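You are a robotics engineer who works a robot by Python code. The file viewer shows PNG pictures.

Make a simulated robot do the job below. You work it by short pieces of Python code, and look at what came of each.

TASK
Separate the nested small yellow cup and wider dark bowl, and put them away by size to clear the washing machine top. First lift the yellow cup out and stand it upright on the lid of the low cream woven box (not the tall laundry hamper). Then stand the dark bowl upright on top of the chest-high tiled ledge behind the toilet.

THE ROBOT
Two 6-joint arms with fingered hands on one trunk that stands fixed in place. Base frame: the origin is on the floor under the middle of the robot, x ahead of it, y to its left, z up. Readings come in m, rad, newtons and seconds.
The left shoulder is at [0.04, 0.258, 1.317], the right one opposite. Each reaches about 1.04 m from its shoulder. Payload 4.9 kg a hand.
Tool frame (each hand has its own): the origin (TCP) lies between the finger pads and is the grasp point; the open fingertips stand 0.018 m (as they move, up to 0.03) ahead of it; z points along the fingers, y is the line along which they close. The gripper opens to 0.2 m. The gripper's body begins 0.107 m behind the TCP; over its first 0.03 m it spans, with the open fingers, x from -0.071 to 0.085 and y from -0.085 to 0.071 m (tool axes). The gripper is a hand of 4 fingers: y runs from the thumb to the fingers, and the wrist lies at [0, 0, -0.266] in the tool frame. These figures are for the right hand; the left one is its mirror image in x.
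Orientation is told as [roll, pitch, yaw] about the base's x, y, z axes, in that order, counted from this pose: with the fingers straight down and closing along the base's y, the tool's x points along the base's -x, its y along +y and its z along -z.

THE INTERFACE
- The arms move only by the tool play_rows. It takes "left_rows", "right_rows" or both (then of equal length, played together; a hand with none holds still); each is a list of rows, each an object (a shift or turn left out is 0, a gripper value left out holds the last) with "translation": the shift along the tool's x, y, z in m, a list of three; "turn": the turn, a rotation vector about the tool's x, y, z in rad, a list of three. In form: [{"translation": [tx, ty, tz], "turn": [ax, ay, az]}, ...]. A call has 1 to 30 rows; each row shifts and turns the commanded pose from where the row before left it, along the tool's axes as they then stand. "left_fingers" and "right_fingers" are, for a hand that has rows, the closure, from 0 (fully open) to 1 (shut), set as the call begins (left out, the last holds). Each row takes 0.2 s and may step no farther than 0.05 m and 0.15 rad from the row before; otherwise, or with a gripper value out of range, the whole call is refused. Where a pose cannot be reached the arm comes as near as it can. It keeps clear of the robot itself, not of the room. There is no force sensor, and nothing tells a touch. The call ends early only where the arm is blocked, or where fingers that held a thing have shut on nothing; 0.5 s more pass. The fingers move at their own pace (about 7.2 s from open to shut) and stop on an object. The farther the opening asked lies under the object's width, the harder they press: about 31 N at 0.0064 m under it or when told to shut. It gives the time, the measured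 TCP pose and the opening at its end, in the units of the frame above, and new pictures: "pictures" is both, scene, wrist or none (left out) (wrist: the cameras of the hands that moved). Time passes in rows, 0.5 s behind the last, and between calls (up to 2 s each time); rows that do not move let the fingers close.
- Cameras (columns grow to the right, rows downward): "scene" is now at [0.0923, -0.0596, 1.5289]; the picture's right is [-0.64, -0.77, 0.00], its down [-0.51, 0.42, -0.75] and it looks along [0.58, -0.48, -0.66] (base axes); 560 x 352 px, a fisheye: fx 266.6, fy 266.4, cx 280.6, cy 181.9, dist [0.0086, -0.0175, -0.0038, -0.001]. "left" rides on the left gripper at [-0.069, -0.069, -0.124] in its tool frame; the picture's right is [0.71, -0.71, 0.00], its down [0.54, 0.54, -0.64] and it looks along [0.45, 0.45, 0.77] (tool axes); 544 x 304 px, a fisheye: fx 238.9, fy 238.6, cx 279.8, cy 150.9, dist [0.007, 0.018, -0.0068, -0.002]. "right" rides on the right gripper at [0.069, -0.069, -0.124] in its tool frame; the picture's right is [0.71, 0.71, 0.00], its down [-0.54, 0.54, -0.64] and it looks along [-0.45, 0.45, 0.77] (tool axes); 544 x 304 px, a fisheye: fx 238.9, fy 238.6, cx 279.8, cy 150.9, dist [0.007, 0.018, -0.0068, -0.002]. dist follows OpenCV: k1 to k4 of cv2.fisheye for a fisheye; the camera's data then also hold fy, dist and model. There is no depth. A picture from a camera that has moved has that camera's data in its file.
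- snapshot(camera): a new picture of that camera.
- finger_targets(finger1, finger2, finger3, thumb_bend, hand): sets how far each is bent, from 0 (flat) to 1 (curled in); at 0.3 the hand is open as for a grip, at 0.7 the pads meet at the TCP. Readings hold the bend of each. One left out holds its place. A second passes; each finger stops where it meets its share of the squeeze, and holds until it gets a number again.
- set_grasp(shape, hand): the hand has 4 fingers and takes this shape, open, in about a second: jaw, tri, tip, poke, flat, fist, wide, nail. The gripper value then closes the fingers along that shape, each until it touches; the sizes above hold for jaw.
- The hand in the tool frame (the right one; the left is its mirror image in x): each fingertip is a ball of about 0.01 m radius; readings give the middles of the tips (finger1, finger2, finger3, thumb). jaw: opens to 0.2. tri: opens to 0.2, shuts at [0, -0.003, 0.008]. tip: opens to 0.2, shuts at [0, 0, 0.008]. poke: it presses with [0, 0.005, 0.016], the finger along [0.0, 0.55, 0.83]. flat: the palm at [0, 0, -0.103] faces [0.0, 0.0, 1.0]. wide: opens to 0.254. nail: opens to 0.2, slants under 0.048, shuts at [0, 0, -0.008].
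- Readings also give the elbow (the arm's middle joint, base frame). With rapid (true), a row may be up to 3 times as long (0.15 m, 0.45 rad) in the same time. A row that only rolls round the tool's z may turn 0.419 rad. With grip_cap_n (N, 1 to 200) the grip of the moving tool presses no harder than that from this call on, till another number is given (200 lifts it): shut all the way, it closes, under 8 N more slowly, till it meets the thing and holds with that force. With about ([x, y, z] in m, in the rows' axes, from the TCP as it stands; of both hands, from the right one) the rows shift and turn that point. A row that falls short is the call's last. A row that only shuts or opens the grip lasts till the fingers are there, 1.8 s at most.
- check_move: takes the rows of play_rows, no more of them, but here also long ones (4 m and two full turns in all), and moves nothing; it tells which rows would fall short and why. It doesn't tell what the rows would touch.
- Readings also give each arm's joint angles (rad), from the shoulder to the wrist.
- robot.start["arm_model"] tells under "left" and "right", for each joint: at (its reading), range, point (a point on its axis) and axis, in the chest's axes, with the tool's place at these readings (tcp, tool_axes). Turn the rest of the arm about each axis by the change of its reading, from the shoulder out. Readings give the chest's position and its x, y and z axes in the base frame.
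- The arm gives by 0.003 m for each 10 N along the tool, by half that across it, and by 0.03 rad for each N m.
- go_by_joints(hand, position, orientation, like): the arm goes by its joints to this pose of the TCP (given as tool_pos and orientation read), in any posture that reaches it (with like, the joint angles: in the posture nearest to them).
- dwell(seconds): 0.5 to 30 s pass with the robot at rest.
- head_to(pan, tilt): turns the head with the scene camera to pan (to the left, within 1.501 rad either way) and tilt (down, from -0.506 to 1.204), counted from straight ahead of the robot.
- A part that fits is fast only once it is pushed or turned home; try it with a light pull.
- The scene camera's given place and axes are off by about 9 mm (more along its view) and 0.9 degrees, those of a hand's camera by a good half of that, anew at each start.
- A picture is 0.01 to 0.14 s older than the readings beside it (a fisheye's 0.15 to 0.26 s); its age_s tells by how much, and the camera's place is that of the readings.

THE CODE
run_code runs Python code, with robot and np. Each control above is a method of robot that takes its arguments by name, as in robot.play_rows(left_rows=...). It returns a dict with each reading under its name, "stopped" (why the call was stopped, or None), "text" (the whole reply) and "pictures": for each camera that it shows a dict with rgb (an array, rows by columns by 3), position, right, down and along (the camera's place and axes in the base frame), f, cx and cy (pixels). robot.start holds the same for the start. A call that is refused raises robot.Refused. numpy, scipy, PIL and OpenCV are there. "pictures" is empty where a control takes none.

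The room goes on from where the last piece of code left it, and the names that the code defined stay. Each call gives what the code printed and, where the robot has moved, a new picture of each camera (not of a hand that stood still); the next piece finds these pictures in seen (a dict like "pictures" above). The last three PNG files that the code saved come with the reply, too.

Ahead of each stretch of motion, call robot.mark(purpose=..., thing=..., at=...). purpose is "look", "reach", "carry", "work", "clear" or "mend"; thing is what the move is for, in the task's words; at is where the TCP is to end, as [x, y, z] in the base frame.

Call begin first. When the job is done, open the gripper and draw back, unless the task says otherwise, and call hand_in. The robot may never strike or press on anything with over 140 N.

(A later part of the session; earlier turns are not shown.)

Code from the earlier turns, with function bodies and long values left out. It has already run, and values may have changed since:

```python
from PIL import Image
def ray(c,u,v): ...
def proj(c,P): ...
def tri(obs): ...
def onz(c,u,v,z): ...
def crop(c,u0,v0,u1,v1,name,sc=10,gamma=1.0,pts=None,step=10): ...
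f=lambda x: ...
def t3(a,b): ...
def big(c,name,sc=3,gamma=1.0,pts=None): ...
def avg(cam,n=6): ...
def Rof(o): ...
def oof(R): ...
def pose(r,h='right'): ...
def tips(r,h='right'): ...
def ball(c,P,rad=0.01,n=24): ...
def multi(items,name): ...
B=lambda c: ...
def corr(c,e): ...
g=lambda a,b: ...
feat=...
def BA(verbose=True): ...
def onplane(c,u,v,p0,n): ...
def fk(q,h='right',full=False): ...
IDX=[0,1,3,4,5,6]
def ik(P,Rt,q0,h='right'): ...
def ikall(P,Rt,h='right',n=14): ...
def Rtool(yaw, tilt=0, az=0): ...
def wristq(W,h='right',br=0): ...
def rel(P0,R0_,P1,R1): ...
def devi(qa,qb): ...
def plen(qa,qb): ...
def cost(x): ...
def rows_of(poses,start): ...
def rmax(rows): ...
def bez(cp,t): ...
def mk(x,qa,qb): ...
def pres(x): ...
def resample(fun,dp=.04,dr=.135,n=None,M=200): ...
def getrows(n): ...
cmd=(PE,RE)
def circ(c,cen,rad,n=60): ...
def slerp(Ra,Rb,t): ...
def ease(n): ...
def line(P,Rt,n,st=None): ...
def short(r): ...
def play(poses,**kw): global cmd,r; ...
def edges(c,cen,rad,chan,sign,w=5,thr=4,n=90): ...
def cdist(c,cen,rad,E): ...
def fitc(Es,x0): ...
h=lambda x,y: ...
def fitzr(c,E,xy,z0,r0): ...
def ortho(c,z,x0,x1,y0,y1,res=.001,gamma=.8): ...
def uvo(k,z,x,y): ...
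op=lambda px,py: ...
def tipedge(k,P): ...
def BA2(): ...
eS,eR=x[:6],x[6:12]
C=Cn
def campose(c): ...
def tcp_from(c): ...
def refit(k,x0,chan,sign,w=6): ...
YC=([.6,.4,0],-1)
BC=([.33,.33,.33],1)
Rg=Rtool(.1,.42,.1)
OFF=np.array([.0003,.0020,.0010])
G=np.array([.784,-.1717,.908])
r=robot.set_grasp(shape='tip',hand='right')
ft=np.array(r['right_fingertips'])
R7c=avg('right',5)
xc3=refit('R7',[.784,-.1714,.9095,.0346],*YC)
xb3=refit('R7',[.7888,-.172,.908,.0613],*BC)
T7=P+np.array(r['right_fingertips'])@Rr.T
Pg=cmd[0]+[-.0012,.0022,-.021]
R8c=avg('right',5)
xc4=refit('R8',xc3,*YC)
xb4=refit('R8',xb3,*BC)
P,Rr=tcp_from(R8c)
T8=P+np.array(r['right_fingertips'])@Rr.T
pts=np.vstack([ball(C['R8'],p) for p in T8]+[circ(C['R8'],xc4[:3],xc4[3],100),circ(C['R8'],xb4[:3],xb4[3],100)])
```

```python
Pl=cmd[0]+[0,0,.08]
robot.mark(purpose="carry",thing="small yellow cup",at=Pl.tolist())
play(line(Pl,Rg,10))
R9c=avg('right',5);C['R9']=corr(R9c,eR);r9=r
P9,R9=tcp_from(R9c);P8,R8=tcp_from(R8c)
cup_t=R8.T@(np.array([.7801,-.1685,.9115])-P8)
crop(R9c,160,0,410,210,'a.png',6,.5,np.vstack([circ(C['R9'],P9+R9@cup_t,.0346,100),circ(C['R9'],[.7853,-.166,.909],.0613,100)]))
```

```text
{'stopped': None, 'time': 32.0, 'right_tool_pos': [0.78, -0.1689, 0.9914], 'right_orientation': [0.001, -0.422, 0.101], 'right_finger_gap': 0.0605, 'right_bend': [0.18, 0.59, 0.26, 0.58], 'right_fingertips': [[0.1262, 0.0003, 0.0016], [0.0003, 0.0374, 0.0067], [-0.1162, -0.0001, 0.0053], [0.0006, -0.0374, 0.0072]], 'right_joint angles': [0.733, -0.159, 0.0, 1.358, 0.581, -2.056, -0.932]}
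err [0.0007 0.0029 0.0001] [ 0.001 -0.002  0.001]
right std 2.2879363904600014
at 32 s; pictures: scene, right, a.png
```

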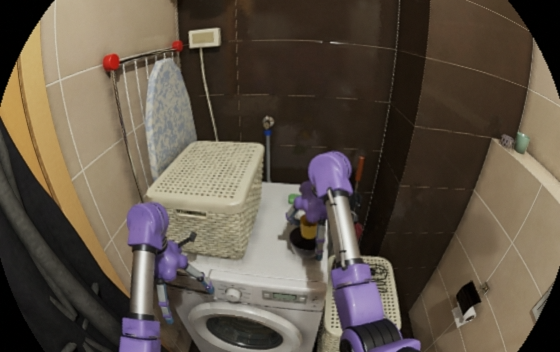

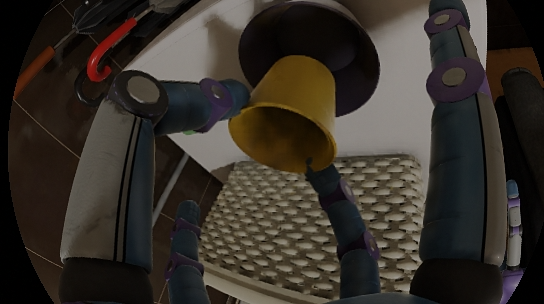

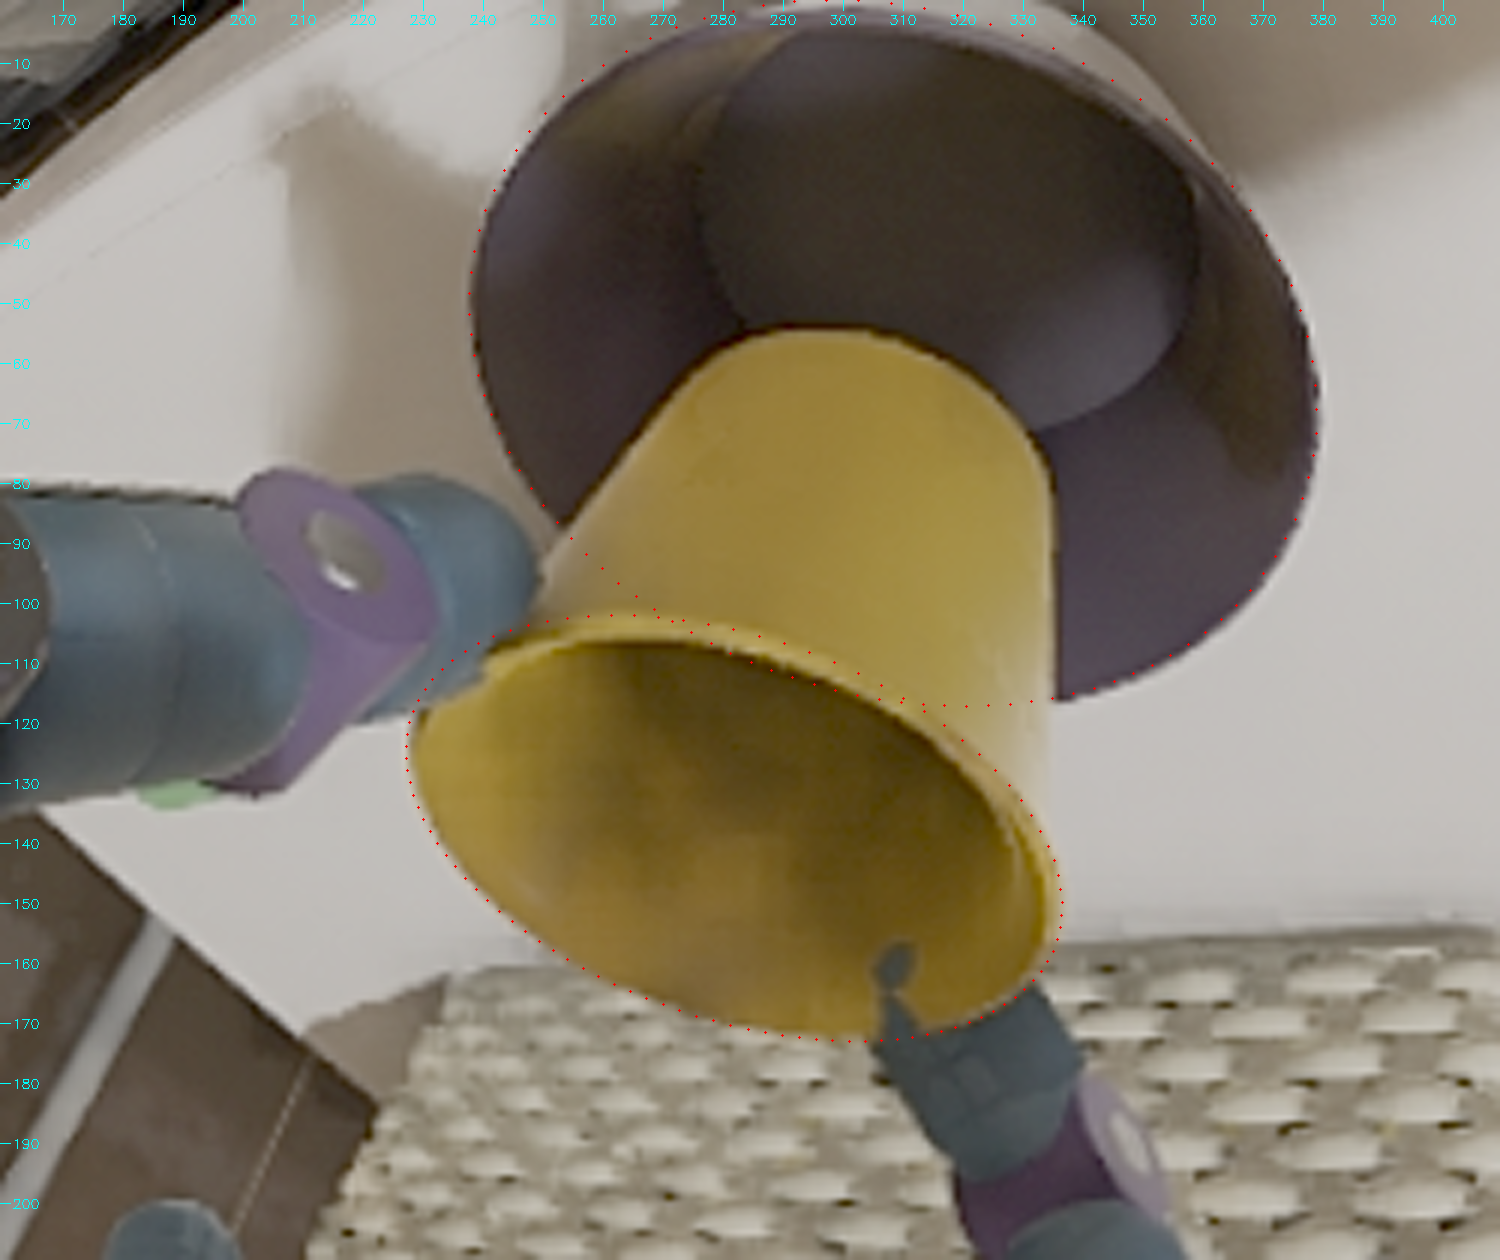

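```python
PL=np.array([.803,.097,1.19]);azL=.9
cps=[cmd[0],[.795,-.175,1.16],[.825,-.14,1.24],[.815,.03,1.225],[.803,.085,1.215],PL]
fun=lambda t:(bez(cps,t),(lambda a:Rtool(a,.42,a))(.1+(azL-.1)*(3*t**2-2*t**3)))
tt=np.r_[0,resample(fun,n=200)];poses=[fun(t) for t in np.interp(ease(22),np.linspace(0,1,201),tt)]
q=np.array(r['right_joint angles']);ok=True
for P,Rr in poses:
    q,e=ik(P,Rr,q);ok&=e<1e-4;print(P.round(3),q[IDX].round(2),round(e,4))
print(rmax(rows_of(poses,cmd)))
if ok:
    robot.mark(purpose="carry",thing="small yellow cup",at=[.803,.097,1.164])
    play(poses)
    R10c=avg('right',5);C['R10']=corr(R10c,eR);r10=r;S4=avg('scene',4);C['S4']=corr(S4,eS)
    big(R10c,'a.png',3,.7,proj(C['R10'],np.array([.7645,.067,1.1057])));crop(S4,130,90,300,260,'b.png',6,.8)
```

```text
[ 0.78  -0.172  1.002] [ 0.75 -0.15  1.36  0.6  -2.08 -0.92] 0.0
[ 0.782 -0.172  1.016] [ 0.77 -0.15  1.36  0.62 -2.12 -0.9 ] 0.0
[ 0.784 -0.172  1.032] [ 0.8  -0.15  1.36  0.65 -2.15 -0.88] 0.0
[ 0.786 -0.171  1.049] [ 0.83 -0.15  1.35  0.68 -2.19 -0.86] 0.0
[ 0.788 -0.169  1.068] [ 0.86 -0.15  1.34  0.71 -2.23 -0.84] 0.0
[ 0.791 -0.165  1.089] [ 0.9  -0.15  1.32  0.74 -2.28 -0.82] 0.0
[ 0.795 -0.16   1.11 ] [ 0.95 -0.16  1.3   0.78 -2.31 -0.81] 0.0
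[ 0.798 -0.152  1.131] [ 1.   -0.16  1.27  0.81 -2.35 -0.8 ] 0.0
[ 0.802 -0.14   1.152] [ 1.04 -0.17  1.23  0.84 -2.37 -0.81] 0.0
[ 0.805 -0.125  1.17 ] [ 1.09 -0.19  1.19  0.87 -2.38 -0.83] 0.0
[ 0.808 -0.106  1.186] [ 1.14 -0.2   1.14  0.88 -2.38 -0.85] 0.0
[ 0.81  -0.085  1.198] [ 1.18 -0.22  1.08  0.89 -2.37 -0.89] 0.0
[ 0.811 -0.062  1.206] [ 1.22 -0.24  1.03  0.9  -2.35 -0.94] 0.0
[ 0.812 -0.039  1.212] [ 1.25 -0.27  0.98  0.89 -2.32 -0.99] 0.0
[ 0.812 -0.016  1.215] [ 1.28 -0.29  0.92  0.89 -2.29 -1.05] 0.0
[0.811 0.006 1.216] [ 1.31 -0.31  0.87  0.88 -2.25 -1.11] 0.0
[0.81  0.027 1.216] [ 1.33 -0.32  0.81  0.87 -2.21 -1.16] 0.0
[0.808 0.046 1.213] [ 1.36 -0.34  0.76  0.87 -2.17 -1.22] 0.0
[0.807 0.063 1.21 ] [ 1.38 -0.35  0.71  0.86 -2.13 -1.27] 0.0
[0.805 0.078 1.205] [ 1.39 -0.37  0.66  0.85 -2.09 -1.32] 0.0
[0.804 0.09  1.198] [ 1.4  -0.38  0.62  0.84 -2.06 -1.36] 0.0
[0.803 0.097 1.19 ] [ 1.4  -0.38  0.61  0.82 -2.03 -1.39] 0.0
(np.float64(0.025), np.float64(0.064))
{'stopped': None, 'time': 36.8, 'right_tool_pos': [0.8039, 0.0998, 1.1918], 'right_orientation': [-0.002, -0.424, 0.902], 'right_finger_gap': 0.0596, 'right_bend': [0.18, 0.59, 0.26, 0.58], 'right_fingertips': [[0.1262, 0.0003, 0.0016], [-0.0001, 0.0375, 0.0082], [-0.1137, 0.0012, 0.006], [0.0006, -0.0374, 0.0072]], 'right_joint angles': [1.396, -0.387, 0.0, 0.616, 0.82, -2.026, -1.386]}
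err [0.0009 0.0028 0.0018] [ 0.002 -0.004  0.001]
right std 2.1336959853736728
scene std 0.6110020397512357
at 37 s; pictures: scene, right, a.png, b.png
```

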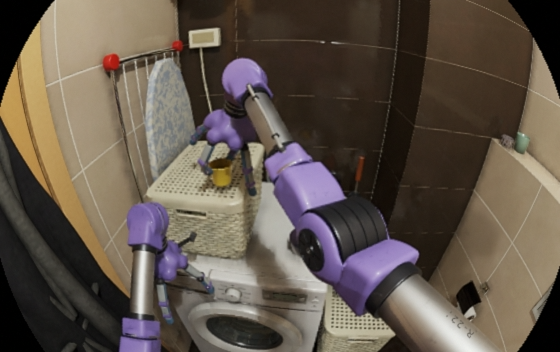

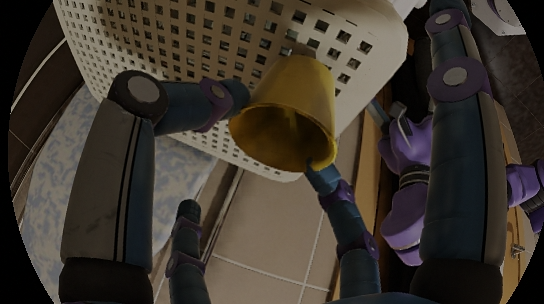

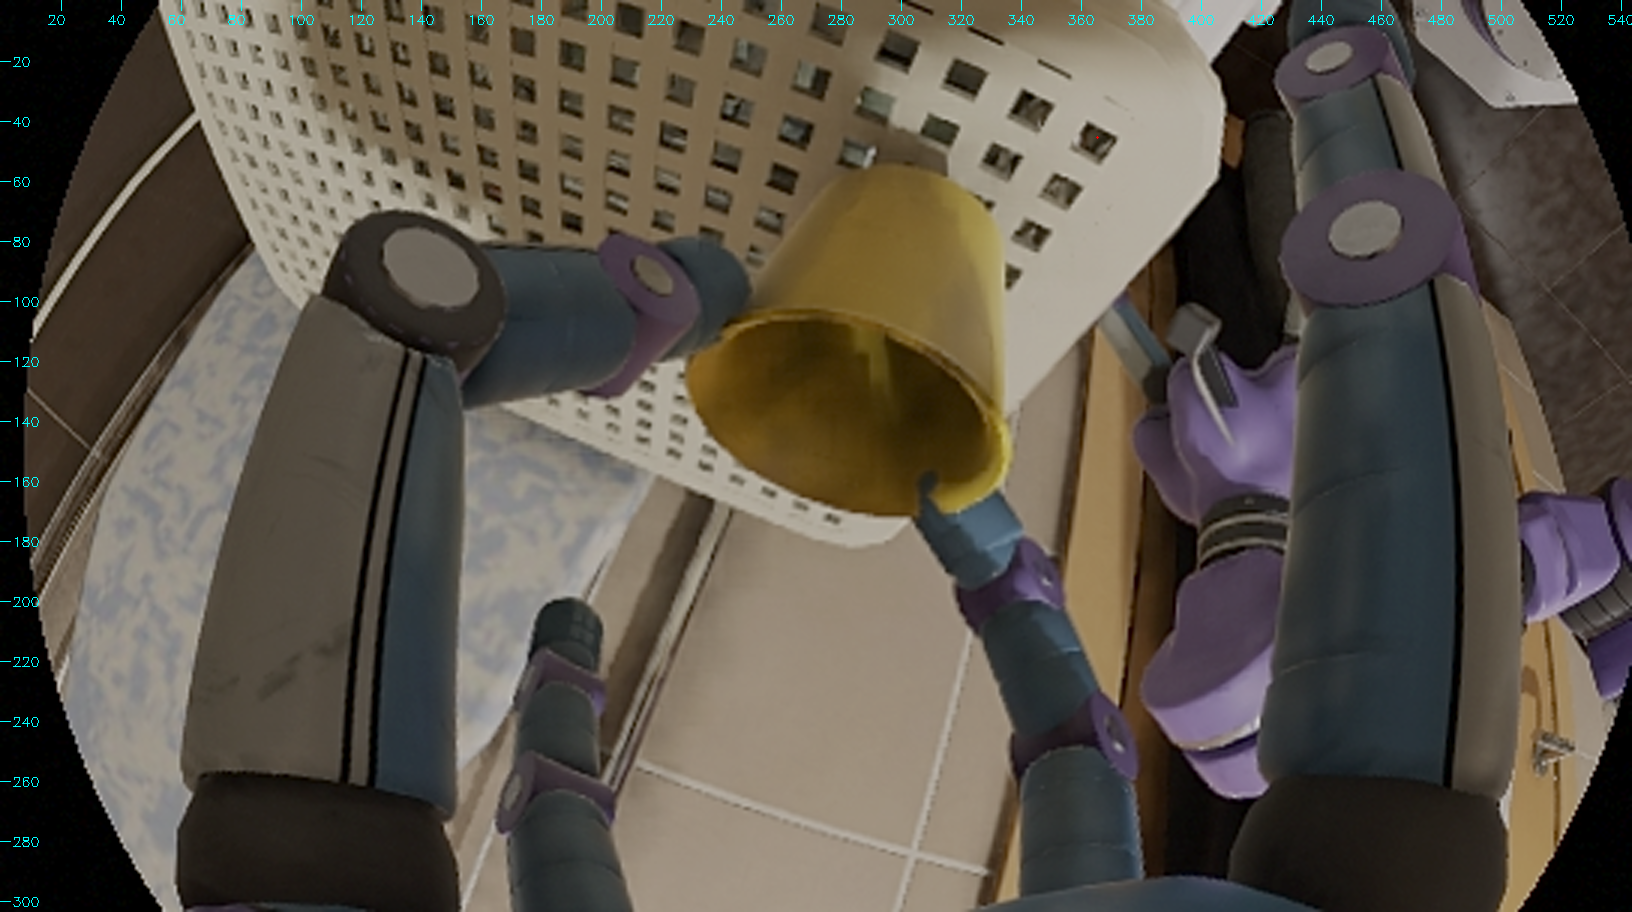

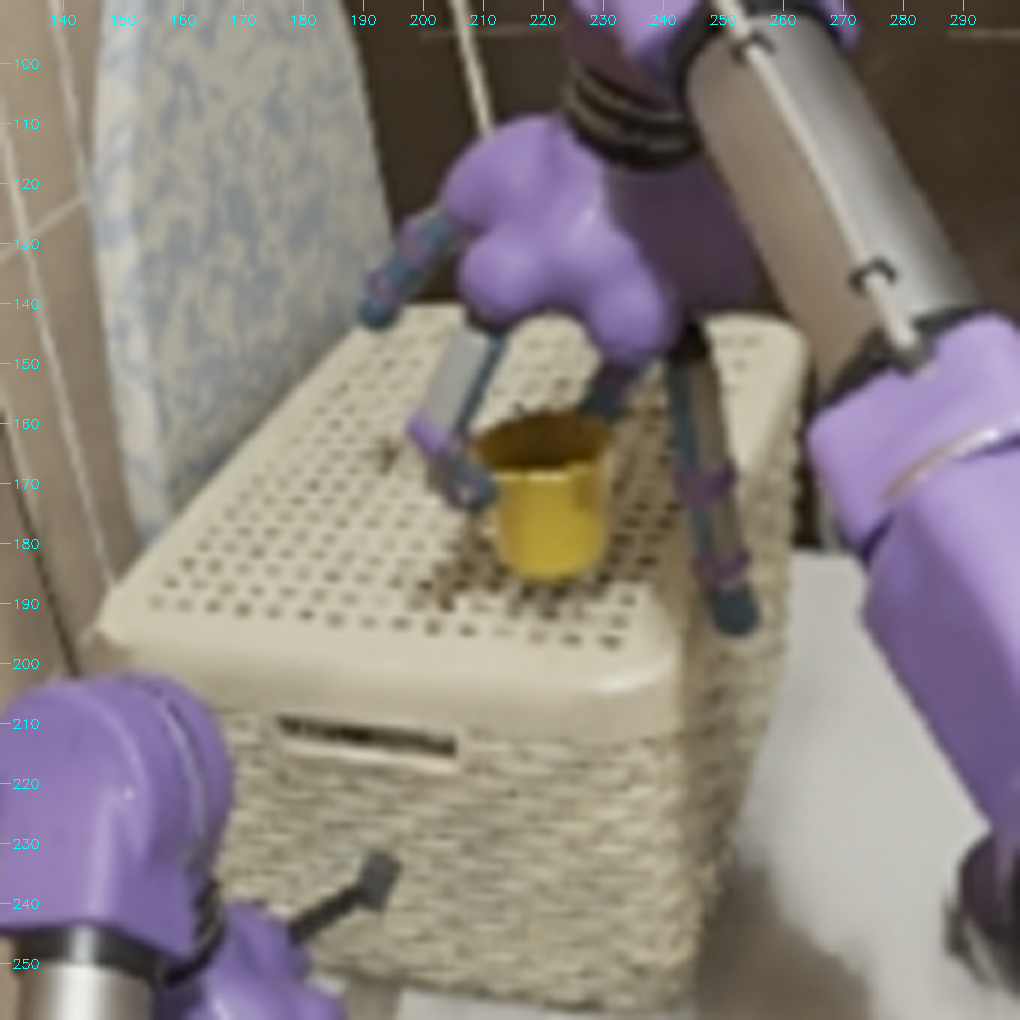

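```python
print(proj(C['R10'],np.array([.7645,.067,1.1057])),g(1097,141))
print('hole',tri([(C['R10'],*g(1097,141)),(C['S2'],*feat['hole']['S2']),(C['R0'],*feat['hole']['R0'])]))
print('hole far-left',tri([(C['R10'],*g(833,519)),(C['S4'],130+157.5/6-.5,90+607.5/6-.5)]))
h=lambda x,y:(160+(x+.5)/6-.5,(y+.5)/6-.5)
xb5=refit('R9',[.7853,-.166,.909,.0613],*BC)
E=np.array([h(*q) for q in [(700,200),(712,130),(760,60),(720,290),(1050,428),(1130,385),(1185,310),(1198,230)]])
print('floor',fitzr(C['R9'],E,xb5[:2],.85,.042))
E=np.array([h(*q) for q in [(700,372),(750,340),(820,326),(900,338),(970,375),(1025,425),(1048,470)]])
cc=P9+R9@cup_t;print('cup rim',cc,'base',fitzr(C['R9'],E,cc[:2],.93,.026),'tcp',P9)
print(tcp_from(R10c)[0],tips(r))
Image.fromarray(np.hstack([ortho(C[k],1.1057,.68,.95,-.05,.2,.0005) for k in ('S2','R10')])).save('a.png')
```

```text
[[365.43462969  45.25645754]] (365.3333333333333, 46.666666666666664)
hole (array([0.7644, 0.067 , 1.1065]), [0.0006, 0.0005, 0.0008])
hole far-left (array([0.816 , 0.3147, 1.1038]), [0.0007, 0.0007])
R9 [ 0.7854 -0.1651  0.909   0.0613] 0.29 free z [ 0.7852 -0.1654  0.9098] 0.11 65
floor (array([0.8564, 0.0426]), array([ 0.4,  0.3,  0. , -0.3, -0.2,  0.1, -0. , -0.3]))
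cup rim [ 0.78025173 -0.16801881  0.99255699] base (array([0.9332, 0.0253]), array([ 0.2,  0.1, -0. , -0.1,  0.3, -0.2, -0.3])) tcp [ 0.77991406 -0.16905569  0.99189433]
[0.80365493 0.09818647 1.18862086] [[0.73275506 0.01025562 1.13842125]
 [0.77665899 0.12578386 1.1842989 ]
 [0.86875525 0.18378041 1.23310638]
 [0.83473259 0.07847235 1.1850589 ]]
at 37 s; pictures: a.png
```

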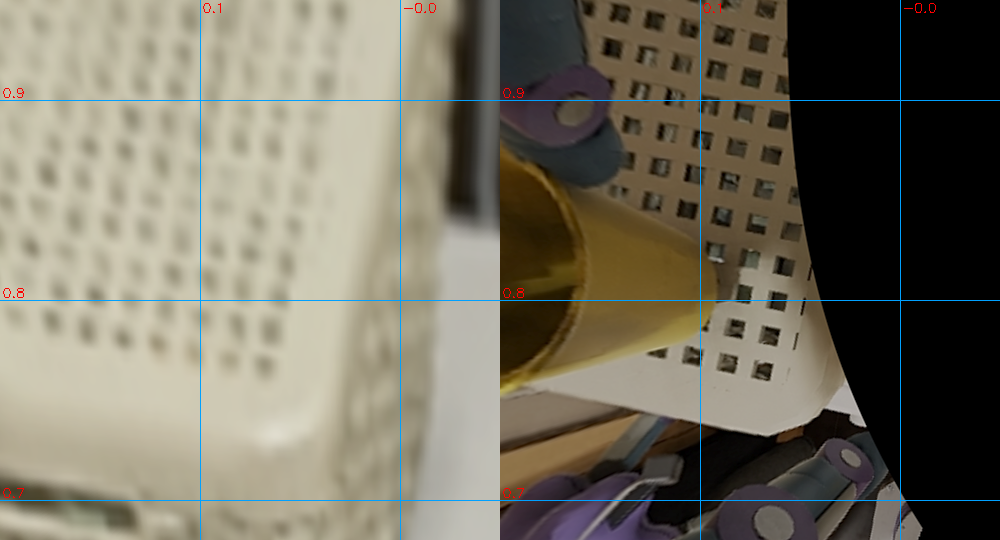

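```python
RL=cmd[1]
play(line([.803,.0965,1.162],RL,7))
R11c=avg('right',5);C['R11']=corr(R11c,eR);r11=r
print(tcp_from(R11c)[0])
big(R11c,'a.png',3,.7,proj(C['R11'],np.array([.7644,.067,1.1065])))
```

```text
{'stopped': None, 'time': 38.4, 'right_tool_pos': [0.8028, 0.0989, 1.1647], 'right_orientation': [0.001, -0.428, 0.899], 'right_finger_gap': 0.0601, 'right_bend': [0.17, 0.59, 0.26, 0.58], 'right_fingertips': [[0.1262, 0.0003, 0.0016], [-0.0009, 0.0371, 0.0068], [-0.1137, 0.0012, 0.006], [0.0006, -0.0374, 0.0072]], 'right_joint angles': [1.33, -0.393, 0.0, 0.665, 0.791, -2.012, -1.405]}
err [-0.0002  0.0024  0.0027] [ 0.007 -0.004 -0.001]
right std 2.139787545706225
[0.80195683 0.09793617 1.1636462 ]
at 38 s; pictures: scene, right, a.png
```

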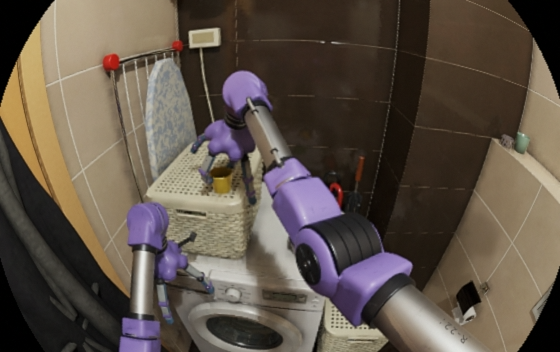

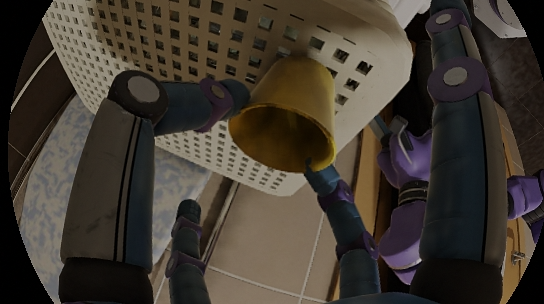

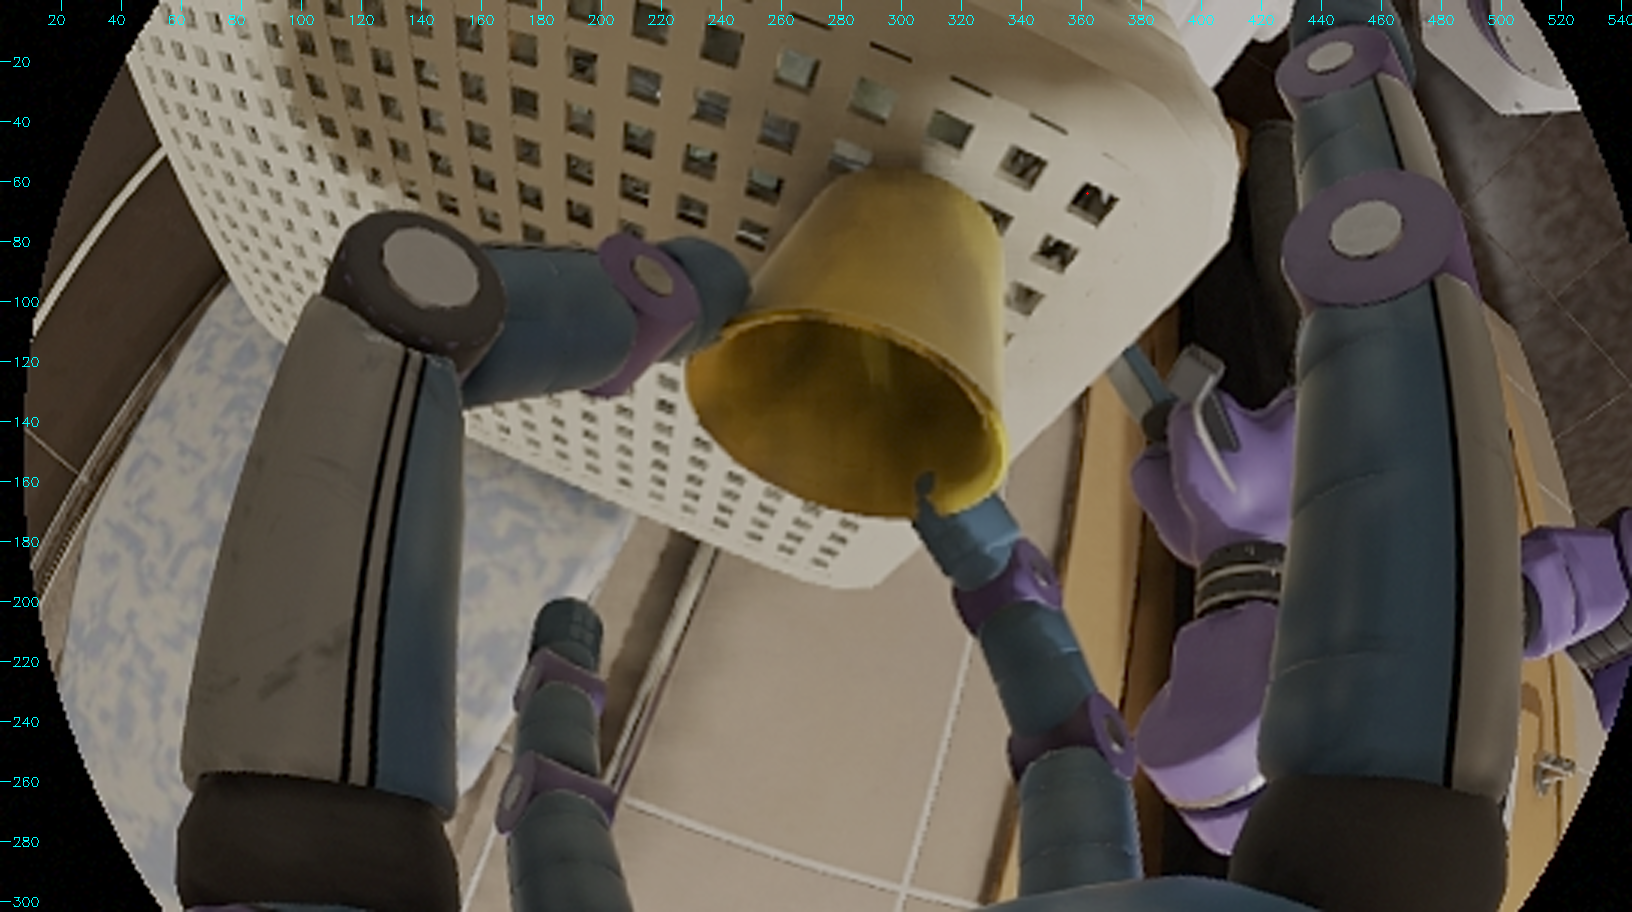

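```python
PU=np.array([.80,.05,1.235])
robot.mark(purpose="clear",thing="small yellow cup",at=PU.tolist())
play([cmd],right_fingers=.5)
cps=[cmd[0],cmd[0]+[0,0,.06],PU]
play([(bez(cps,t),slerp(RL,Rtool(.8,.42,.8),t*t)) for t in ease(7)],right_fingers=.25)
r12=r;R12c=avg('right',4);C['R12']=corr(R12c,eR);S5=avg('scene',4);C['S5']=corr(S5,eS)
crop(S5,130,90,300,260,'b.png',6,.8)
```

```text
{'stopped': None, 'time': 39.9, 'right_tool_pos': [0.8031, 0.0978, 1.1635], 'right_orientation': [0.001, -0.427, 0.898], 'right_finger_gap': 0.0999, 'right_bend': [0.0, 0.5, 0.0, 0.5], 'right_fingertips': [[0.1429, 0.0001, -0.0103], [0.0003, 0.0588, 0.0078], [-0.1462, 0.0, -0.0128], [-0.0002, -0.0607, 0.0081]], 'right_joint angles': [1.326, -0.393, 0.0, 0.668, 0.789, -2.012, -1.407]}
err [0.0001 0.0013 0.0015] [ 0.006 -0.004 -0.002]
{'stopped': None, 'time': 41.8, 'right_tool_pos': [0.7995, 0.0521, 1.2361], 'right_orientation': [0.003, -0.422, 0.799], 'right_finger_gap': 0.1458, 'right_bend': [0.0, 0.4, 0.0, 0.42], 'right_fingertips': [[0.1462, 0.0, -0.0127], [-0.0007, 0.0846, 0.0073], [-0.1462, 0.0, -0.0128], [-0.0005, -0.0848, 0.0079]], 'right_joint angles': [1.386, -0.346, 0.0, 0.764, 0.927, -2.231, -1.194]}
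err [-0.0005  0.0021  0.0011] [0.003 0.001 0.   ]
right std 1.673241597950425
scene std 0.6102420986004249
at 42 s; pictures: scene, right, b.png
```

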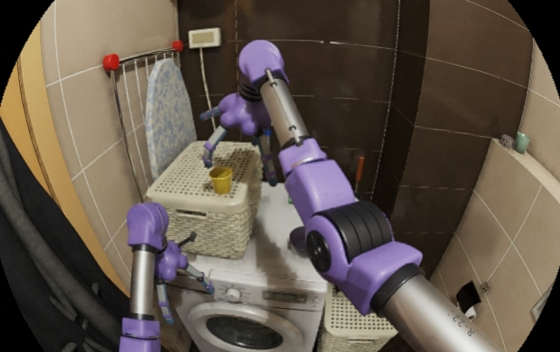

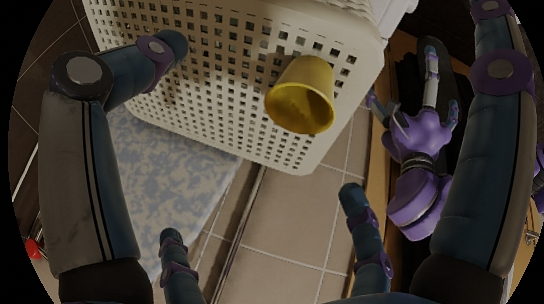

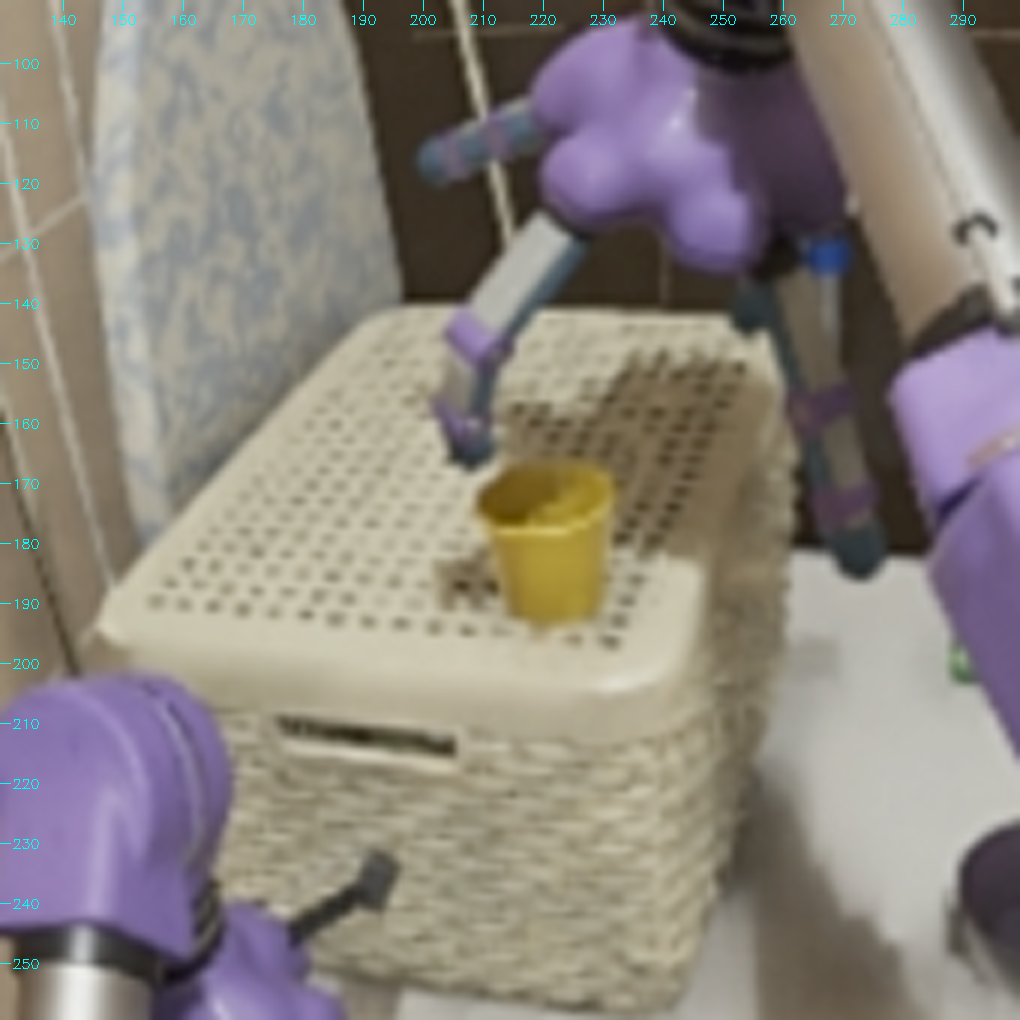

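```python
yawW=-.195;uW=np.array([np.cos(yawW),np.sin(yawW),0]);nW=np.array([-np.sin(yawW),np.cos(yawW),0]);E0=np.array([.5293,-.9036,1.245])
for sft in (-.24,-.19,-.14,-.09):
  Bc=E0+sft*uW-.082*nW
  for tilt in (.25,.3,.36):
    out=[]
    for az in (-.9,-1.2,-1.5):
      Rr=Rtool(az,tilt,az);o_=[]
      for dz in (0,.04):
        q,e=ik(Bc+[0,0,.038+dz]-.008*Rr[:,2],Rr,[1.7,1.05,0,.6,.9,-2.5,-.5]);o_.append((q[IDX].round(2).tolist() if e<1e-4 else 'x%.3f'%e))
      print(Bc.round(3)[:2],tilt,az,*o_)
```

```text
[ 0.278 -0.938] 0.25 -0.9 x0.022 x0.035
[ 0.278 -0.938] 0.25 -1.2 x0.020 x0.036
[ 0.278 -0.938] 0.25 -1.5 x0.014 x0.034
[ 0.278 -0.938] 0.3 -0.9 x0.031 x0.013
[ 0.278 -0.938] 0.3 -1.2 x0.030 x0.011
[ 0.278 -0.938] 0.3 -1.5 x0.022 x0.004
[ 0.278 -0.938] 0.36 -0.9 x0.043 x0.025
[ 0.278 -0.938] 0.36 -1.2 x0.041 x0.023
[ 0.278 -0.938] 0.36 -1.5 x0.032 x0.014
[ 0.327 -0.947] 0.25 -0.9 [0.99, 1.45, 0.92, 1.87, -2.64, -0.46] x0.009
[ 0.327 -0.947] 0.25 -1.2 [1.03, 1.4, 0.93, 1.81, -2.74, -0.1] x0.010
[ 0.327 -0.947] 0.25 -1.5 x0.003 x0.009
[ 0.327 -0.947] 0.3 -0.9 x0.007 x0.000
[ 0.327 -0.947] 0.3 -1.2 x0.004 x0.005
[ 0.327 -0.947] 0.3 -1.5 [0.95, 1.41, 1.0, 1.78, -2.72, 0.21] x0.011
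[ 0.327 -0.947] 0.36 -0.9 x0.019 x0.002
[ 0.327 -0.947] 0.36 -1.2 x0.015 [0.97, 1.47, 1.04, 1.81, -2.63, -0.13]
[ 0.327 -0.947] 0.36 -1.5 x0.005 x0.004
[ 0.376 -0.957] 0.25 -0.9 [1.46, 1.18, 0.7, 1.25, -2.6, -0.68] [1.76, 1.09, 0.54, 0.89, -2.55, -0.81]
[ 0.376 -0.957] 0.25 -1.2 [1.45, 1.15, 0.71, 1.18, -2.61, -0.38] [1.73, 1.07, 0.56, 0.84, -2.56, -0.51]
[ 0.376 -0.957] 0.25 -1.5 [1.51, 1.11, 0.66, 1.02, -2.6, -0.13] [1.79, 1.03, 0.49, 0.67, -2.51, -0.27]
[ 0.376 -0.957] 0.3 -0.9 [1.28, 1.25, 0.82, 1.44, -2.57, -0.62] [1.59, 1.14, 0.7, 1.14, -2.62, -0.7]
[ 0.376 -0.957] 0.3 -1.2 [1.29, 1.22, 0.83, 1.34, -2.6, -0.31] [1.57, 1.11, 0.71, 1.06, -2.62, -0.41]
[ 0.376 -0.957] 0.3 -1.5 [1.37, 1.15, 0.78, 1.17, -2.63, -0.05] [1.62, 1.06, 0.66, 0.87, -2.59, -0.18]
[ 0.376 -0.957] 0.36 -0.9 [1.03, 1.38, 0.94, 1.62, -2.43, -0.6] [1.4, 1.22, 0.84, 1.36, -2.61, -0.62]
[ 0.376 -0.957] 0.36 -1.2 [1.08, 1.31, 0.95, 1.5, -2.52, -0.28] [1.39, 1.18, 0.85, 1.25, -2.64, -0.33]
[ 0.376 -0.957] 0.36 -1.5 [1.21, 1.21, 0.9, 1.3, -2.61, 0.01] [1.47, 1.11, 0.8, 1.05, -2.64, -0.09]
[ 0.425 -0.967] 0.25 -0.9 x0.002 x0.011
[ 0.425 -0.967] 0.25 -1.2 x0.001 x0.011
[ 0.425 -0.967] 0.25 -1.5 x0.006 x0.015
[ 0.425 -0.967] 0.3 -0.9 [1.65, 1.07, 0.51, 0.83, -2.31, -0.91] x0.001
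[ 0.425 -0.967] 0.3 -1.2 [1.64, 1.04, 0.52, 0.74, -2.31, -0.62] x0.001
[ 0.425 -0.967] 0.3 -1.5 [1.75, 0.99, 0.39, 0.5, -2.24, -0.38] x0.006
[ 0.425 -0.967] 0.36 -0.9 [1.43, 1.14, 0.7, 1.09, -2.35, -0.81] [1.71, 1.06, 0.56, 0.8, -2.33, -0.91]
[ 0.425 -0.967] 0.36 -1.2 [1.44, 1.1, 0.71, 0.96, -2.37, -0.52] [1.69, 1.02, 0.57, 0.7, -2.33, -0.62]
[ 0.425 -0.967] 0.36 -1.5 [1.53, 1.03, 0.62, 0.74, -2.34, -0.28] [1.79, 0.96, 0.44, 0.44, -2.25, -0.38]
at 42 s; pictures: none, as the robot has not moved
```

```python
TB=.26;azB=.1;RB=Rtool(azB,TB,azB)
GB=np.array([.7853,-.1655,.887])+.004*np.array([np.cos(azB),np.sin(azB),0]);PB=GB-.008*RB[:,2]-OFF
cps=[cmd[0],[.80,-.09,1.25],[.785,-.20,1.17],PB+[0,0,.15],PB+[0,0,.05]];Rs=cmd[1]
fun=lambda t:(bez(cps,t),(lambda w,v:Rtool(.8+(azB-.8)*w,.42+(TB-.42)*v,.8+(azB-.8)*w))(3*t**2-2*t**3,t**2))
def along(fun,n):
    tt=np.r_[0,resample(fun,n=200)];return [fun(t) for t in np.interp(ease(n),np.linspace(0,1,201),tt)]
def chk(poses,pr=True,q=None):
    q=np.array(r['right_joint angles']) if q is None else q;ok=True
    for P,Rr in poses:
        q,e=ik(P,Rr,q);ok&=e<1e-4
        if pr: print(P.round(3),q[IDX].round(2),round(e,4))
    return ok
poses=along(fun,18);assert chk(poses);print(rmax(rows_of(poses,cmd)))
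robot.mark(purpose="reach",thing="wider dark bowl",at=PB.tolist())
r=robot.set_grasp(shape='jaw',hand='right')
play(poses,right_fingers=.25)
r13=r;R13c=avg('right',5);C['R13']=corr(R13c,eR)
xb6=refit('R13',[.7853,-.1655,.9095,.0613],*BC)
P,Rr=tcp_from(R13c);T13=P+np.array(r['right_fingertips'])@Rr.T;print(T13.round(4),T13.mean(0))
big(R13c,'a.png',3,.6,np.vstack([ball(C['R13'],p) for p in T13]+[circ(C['R13'],xb6[:3],xb6[3],100)]))
```

```text
[0.8   0.036 1.236] [ 1.37 -0.33  0.8   0.95 -2.27 -1.19] 0.0
[0.8   0.018 1.237] [ 1.35 -0.3   0.84  0.99 -2.31 -1.17] 0.0
[ 0.799 -0.003  1.236] [ 1.33 -0.28  0.89  1.03 -2.36 -1.14] 0.0
[ 0.798 -0.026  1.232] [ 1.3  -0.25  0.94  1.06 -2.41 -1.11] 0.0
[ 0.797 -0.051  1.226] [ 1.26 -0.22  1.    1.1  -2.46 -1.07] 0.0
[ 0.796 -0.076  1.216] [ 1.22 -0.19  1.06  1.12 -2.49 -1.03] 0.0
[ 0.794 -0.101  1.201] [ 1.18 -0.17  1.12  1.12 -2.51 -0.99] 0.0
[ 0.793 -0.123  1.181] [ 1.13 -0.14  1.17  1.1  -2.51 -0.96] 0.0
[ 0.791 -0.142  1.157] [ 1.07 -0.13  1.21  1.06 -2.49 -0.93] 0.0
[ 0.789 -0.155  1.13 ] [ 1.02 -0.12  1.23  0.99 -2.45 -0.91] 0.0
[ 0.788 -0.163  1.102] [ 0.97 -0.12  1.25  0.92 -2.39 -0.89] 0.0
[ 0.788 -0.168  1.073] [ 0.93 -0.13  1.24  0.84 -2.33 -0.88] 0.0
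[ 0.787 -0.17   1.046] [ 0.9  -0.13  1.23  0.78 -2.27 -0.88] 0.0
[ 0.787 -0.17   1.02 ] [ 0.88 -0.14  1.21  0.72 -2.22 -0.88] 0.0
[ 0.787 -0.169  0.996] [ 0.86 -0.14  1.18  0.67 -2.16 -0.88] 0.0
[ 0.787 -0.168  0.975] [ 0.85 -0.14  1.15  0.64 -2.12 -0.89] 0.0
[ 0.787 -0.168  0.958] [ 0.84 -0.14  1.11  0.61 -2.08 -0.9 ] 0.0
[ 0.787 -0.167  0.944] [ 0.84 -0.14  1.08  0.59 -2.05 -0.91] 0.0
(np.float64(0.03), np.float64(0.08))
{'stopped': None, 'time': 46.8, 'right_tool_pos': [0.7871, -0.1654, 0.9439], 'right_orientation': [0.004, -0.263, 0.099], 'right_finger_gap': 0.1488, 'right_bend': [0.4, 0.4, 0.4, 0.41], 'right_fingertips': [[0.0852, -0.0003, 0.0076], [-0.0002, 0.0841, 0.0082], [-0.0835, 0.0003, 0.0084], [0.0001, -0.0849, 0.0086]], 'right_joint angles': [0.831, -0.147, 0.0, 1.094, 0.593, -2.049, -0.908]}
err [0.0002 0.0019 0.0002] [ 0.004 -0.003  0.   ]
right std 2.760639072315193
R13 [ 0.7847 -0.1669  0.9095  0.0613] 0.26 free z [ 0.785  -0.1667  0.9089] 0.14 89
[[ 0.7063 -0.175   0.9141]
 [ 0.7802 -0.0829  0.936 ]
 [ 0.8685 -0.1584  0.9576]
 [ 0.7966 -0.2511  0.9355]] [ 0.78790171 -0.16684309  0.9358083 ]
at 47 s; pictures: scene, right, a.png
```

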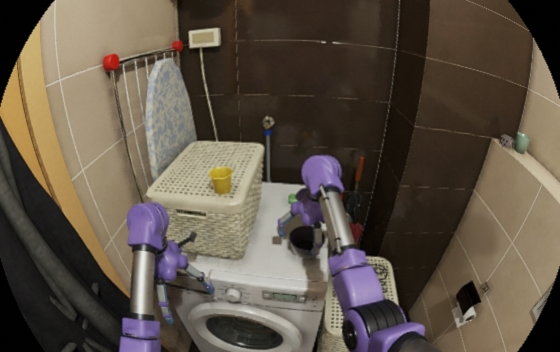

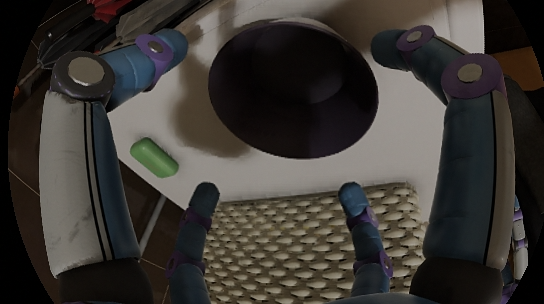

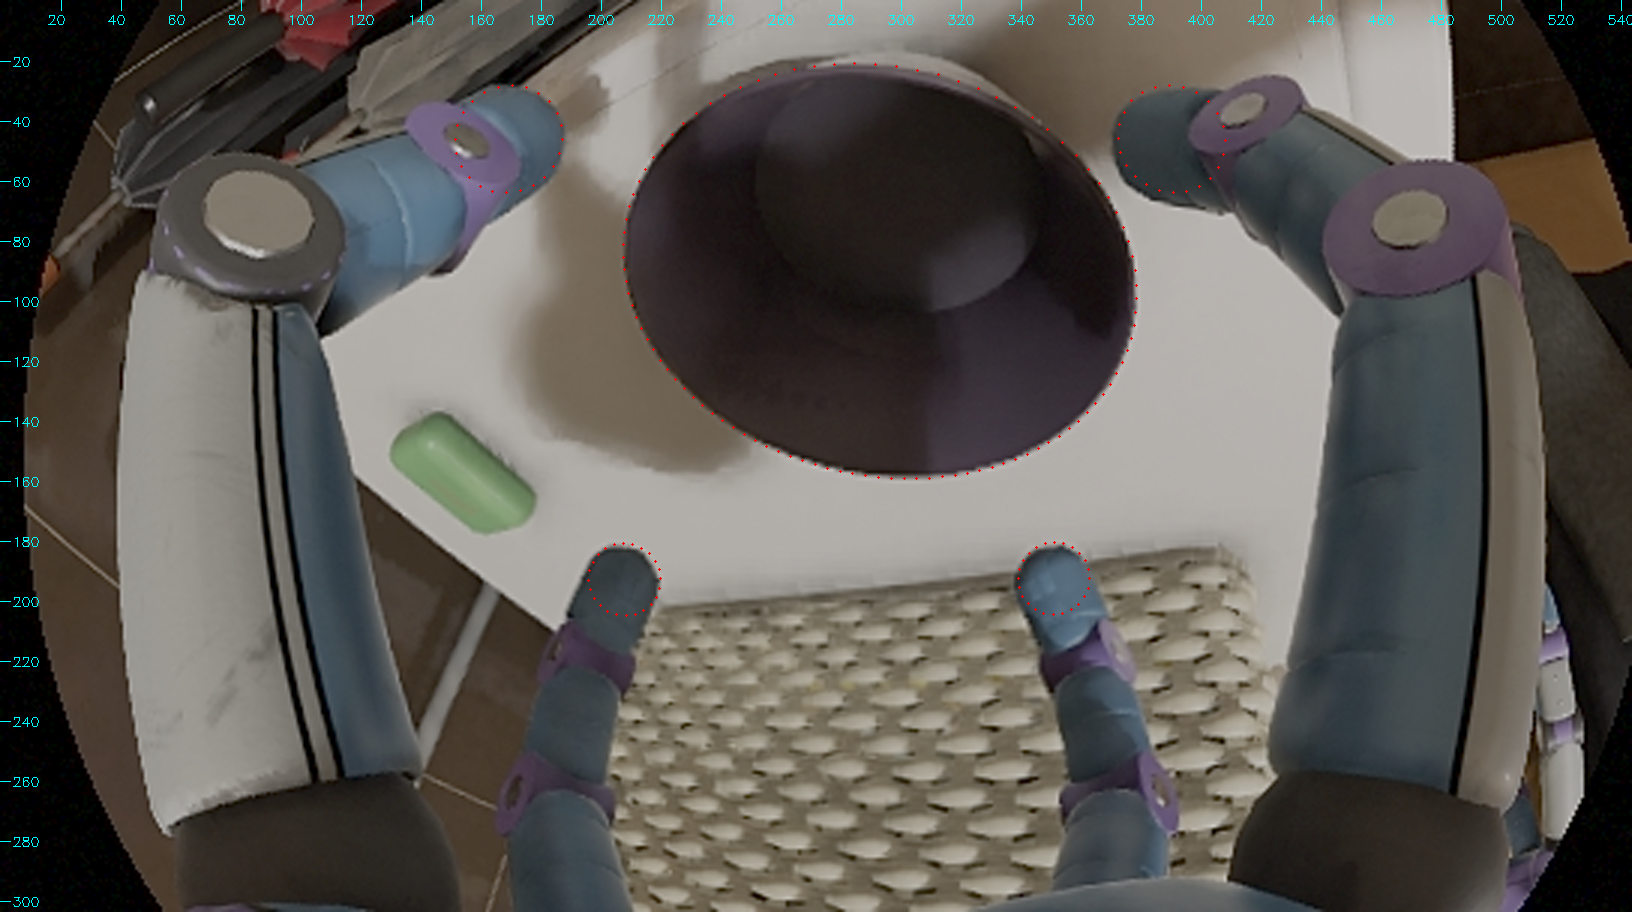

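```python
play(line(cmd[0]+[.0008,0,-.049],RB,7))
play([cmd],right_fingers=1.0,grip_cap_n=20);print(tips(r).round(4))
r14=r;R14c=avg('right',5);C['R14']=corr(R14c,eR)
xb7=refit('R14',[.785,-.1667,.909,.0613],*BC)
P14,R14=tcp_from(R14c);print(P14)
big(R14c,'a.png',3,.6,np.vstack([circ(C['R14'],xb7[:3],xb7[3],100),circ(C['R14'],np.r_[xb7[:2],.851],.044,100)]))
```

```text
{'stopped': None, 'time': 48.6, 'right_tool_pos': [0.7877, -0.1645, 0.8951], 'right_orientation': [0.002, -0.266, 0.099], 'right_finger_gap': 0.1488, 'right_bend': [0.4, 0.4, 0.4, 0.41], 'right_fingertips': [[0.0852, -0.0003, 0.0076], [-0.0002, 0.0841, 0.0082], [-0.0835, 0.0003, 0.0084], [0.0001, -0.0849, 0.0086]], 'right_joint angles': [0.798, -0.143, 0.0, 1.026, 0.517, -1.901, -0.983]}
err [-0.      0.0028  0.0004] [ 0.003 -0.006 -0.   ]
{'stopped': None, 'time': 52.1, 'right_tool_pos': [0.7877, -0.1645, 0.8948], 'right_orientation': [0.002, -0.262, 0.097], 'right_finger_gap': 0.1122, 'right_bend': [0.49, 0.55, 0.5, 0.43], 'right_fingertips': [[0.0622, 0.001, 0.0063], [-0.0006, 0.0473, 0.008], [-0.0609, 0.0014, 0.0071], [0.0, -0.0767, 0.0064]], 'right_joint angles': [0.798, -0.143, 0.0, 1.026, 0.517, -1.901, -0.983]}
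err [-0.      0.0028  0.0001] [ 0.002 -0.002 -0.002]
[[ 0.7294 -0.1692  0.8726]
 [ 0.7857 -0.1172  0.8873]
 [ 0.8479 -0.1572  0.9037]
 [ 0.7968 -0.2407  0.8885]]
right std 1.9181219304575179
R14 [ 0.788  -0.1737  0.909   0.0613] 1.12 free z [ 0.7881 -0.1736  0.9086] 0.98 58
[ 0.7883519  -0.16404458  0.89320216]
at 52 s; pictures: scene, right, a.png
```

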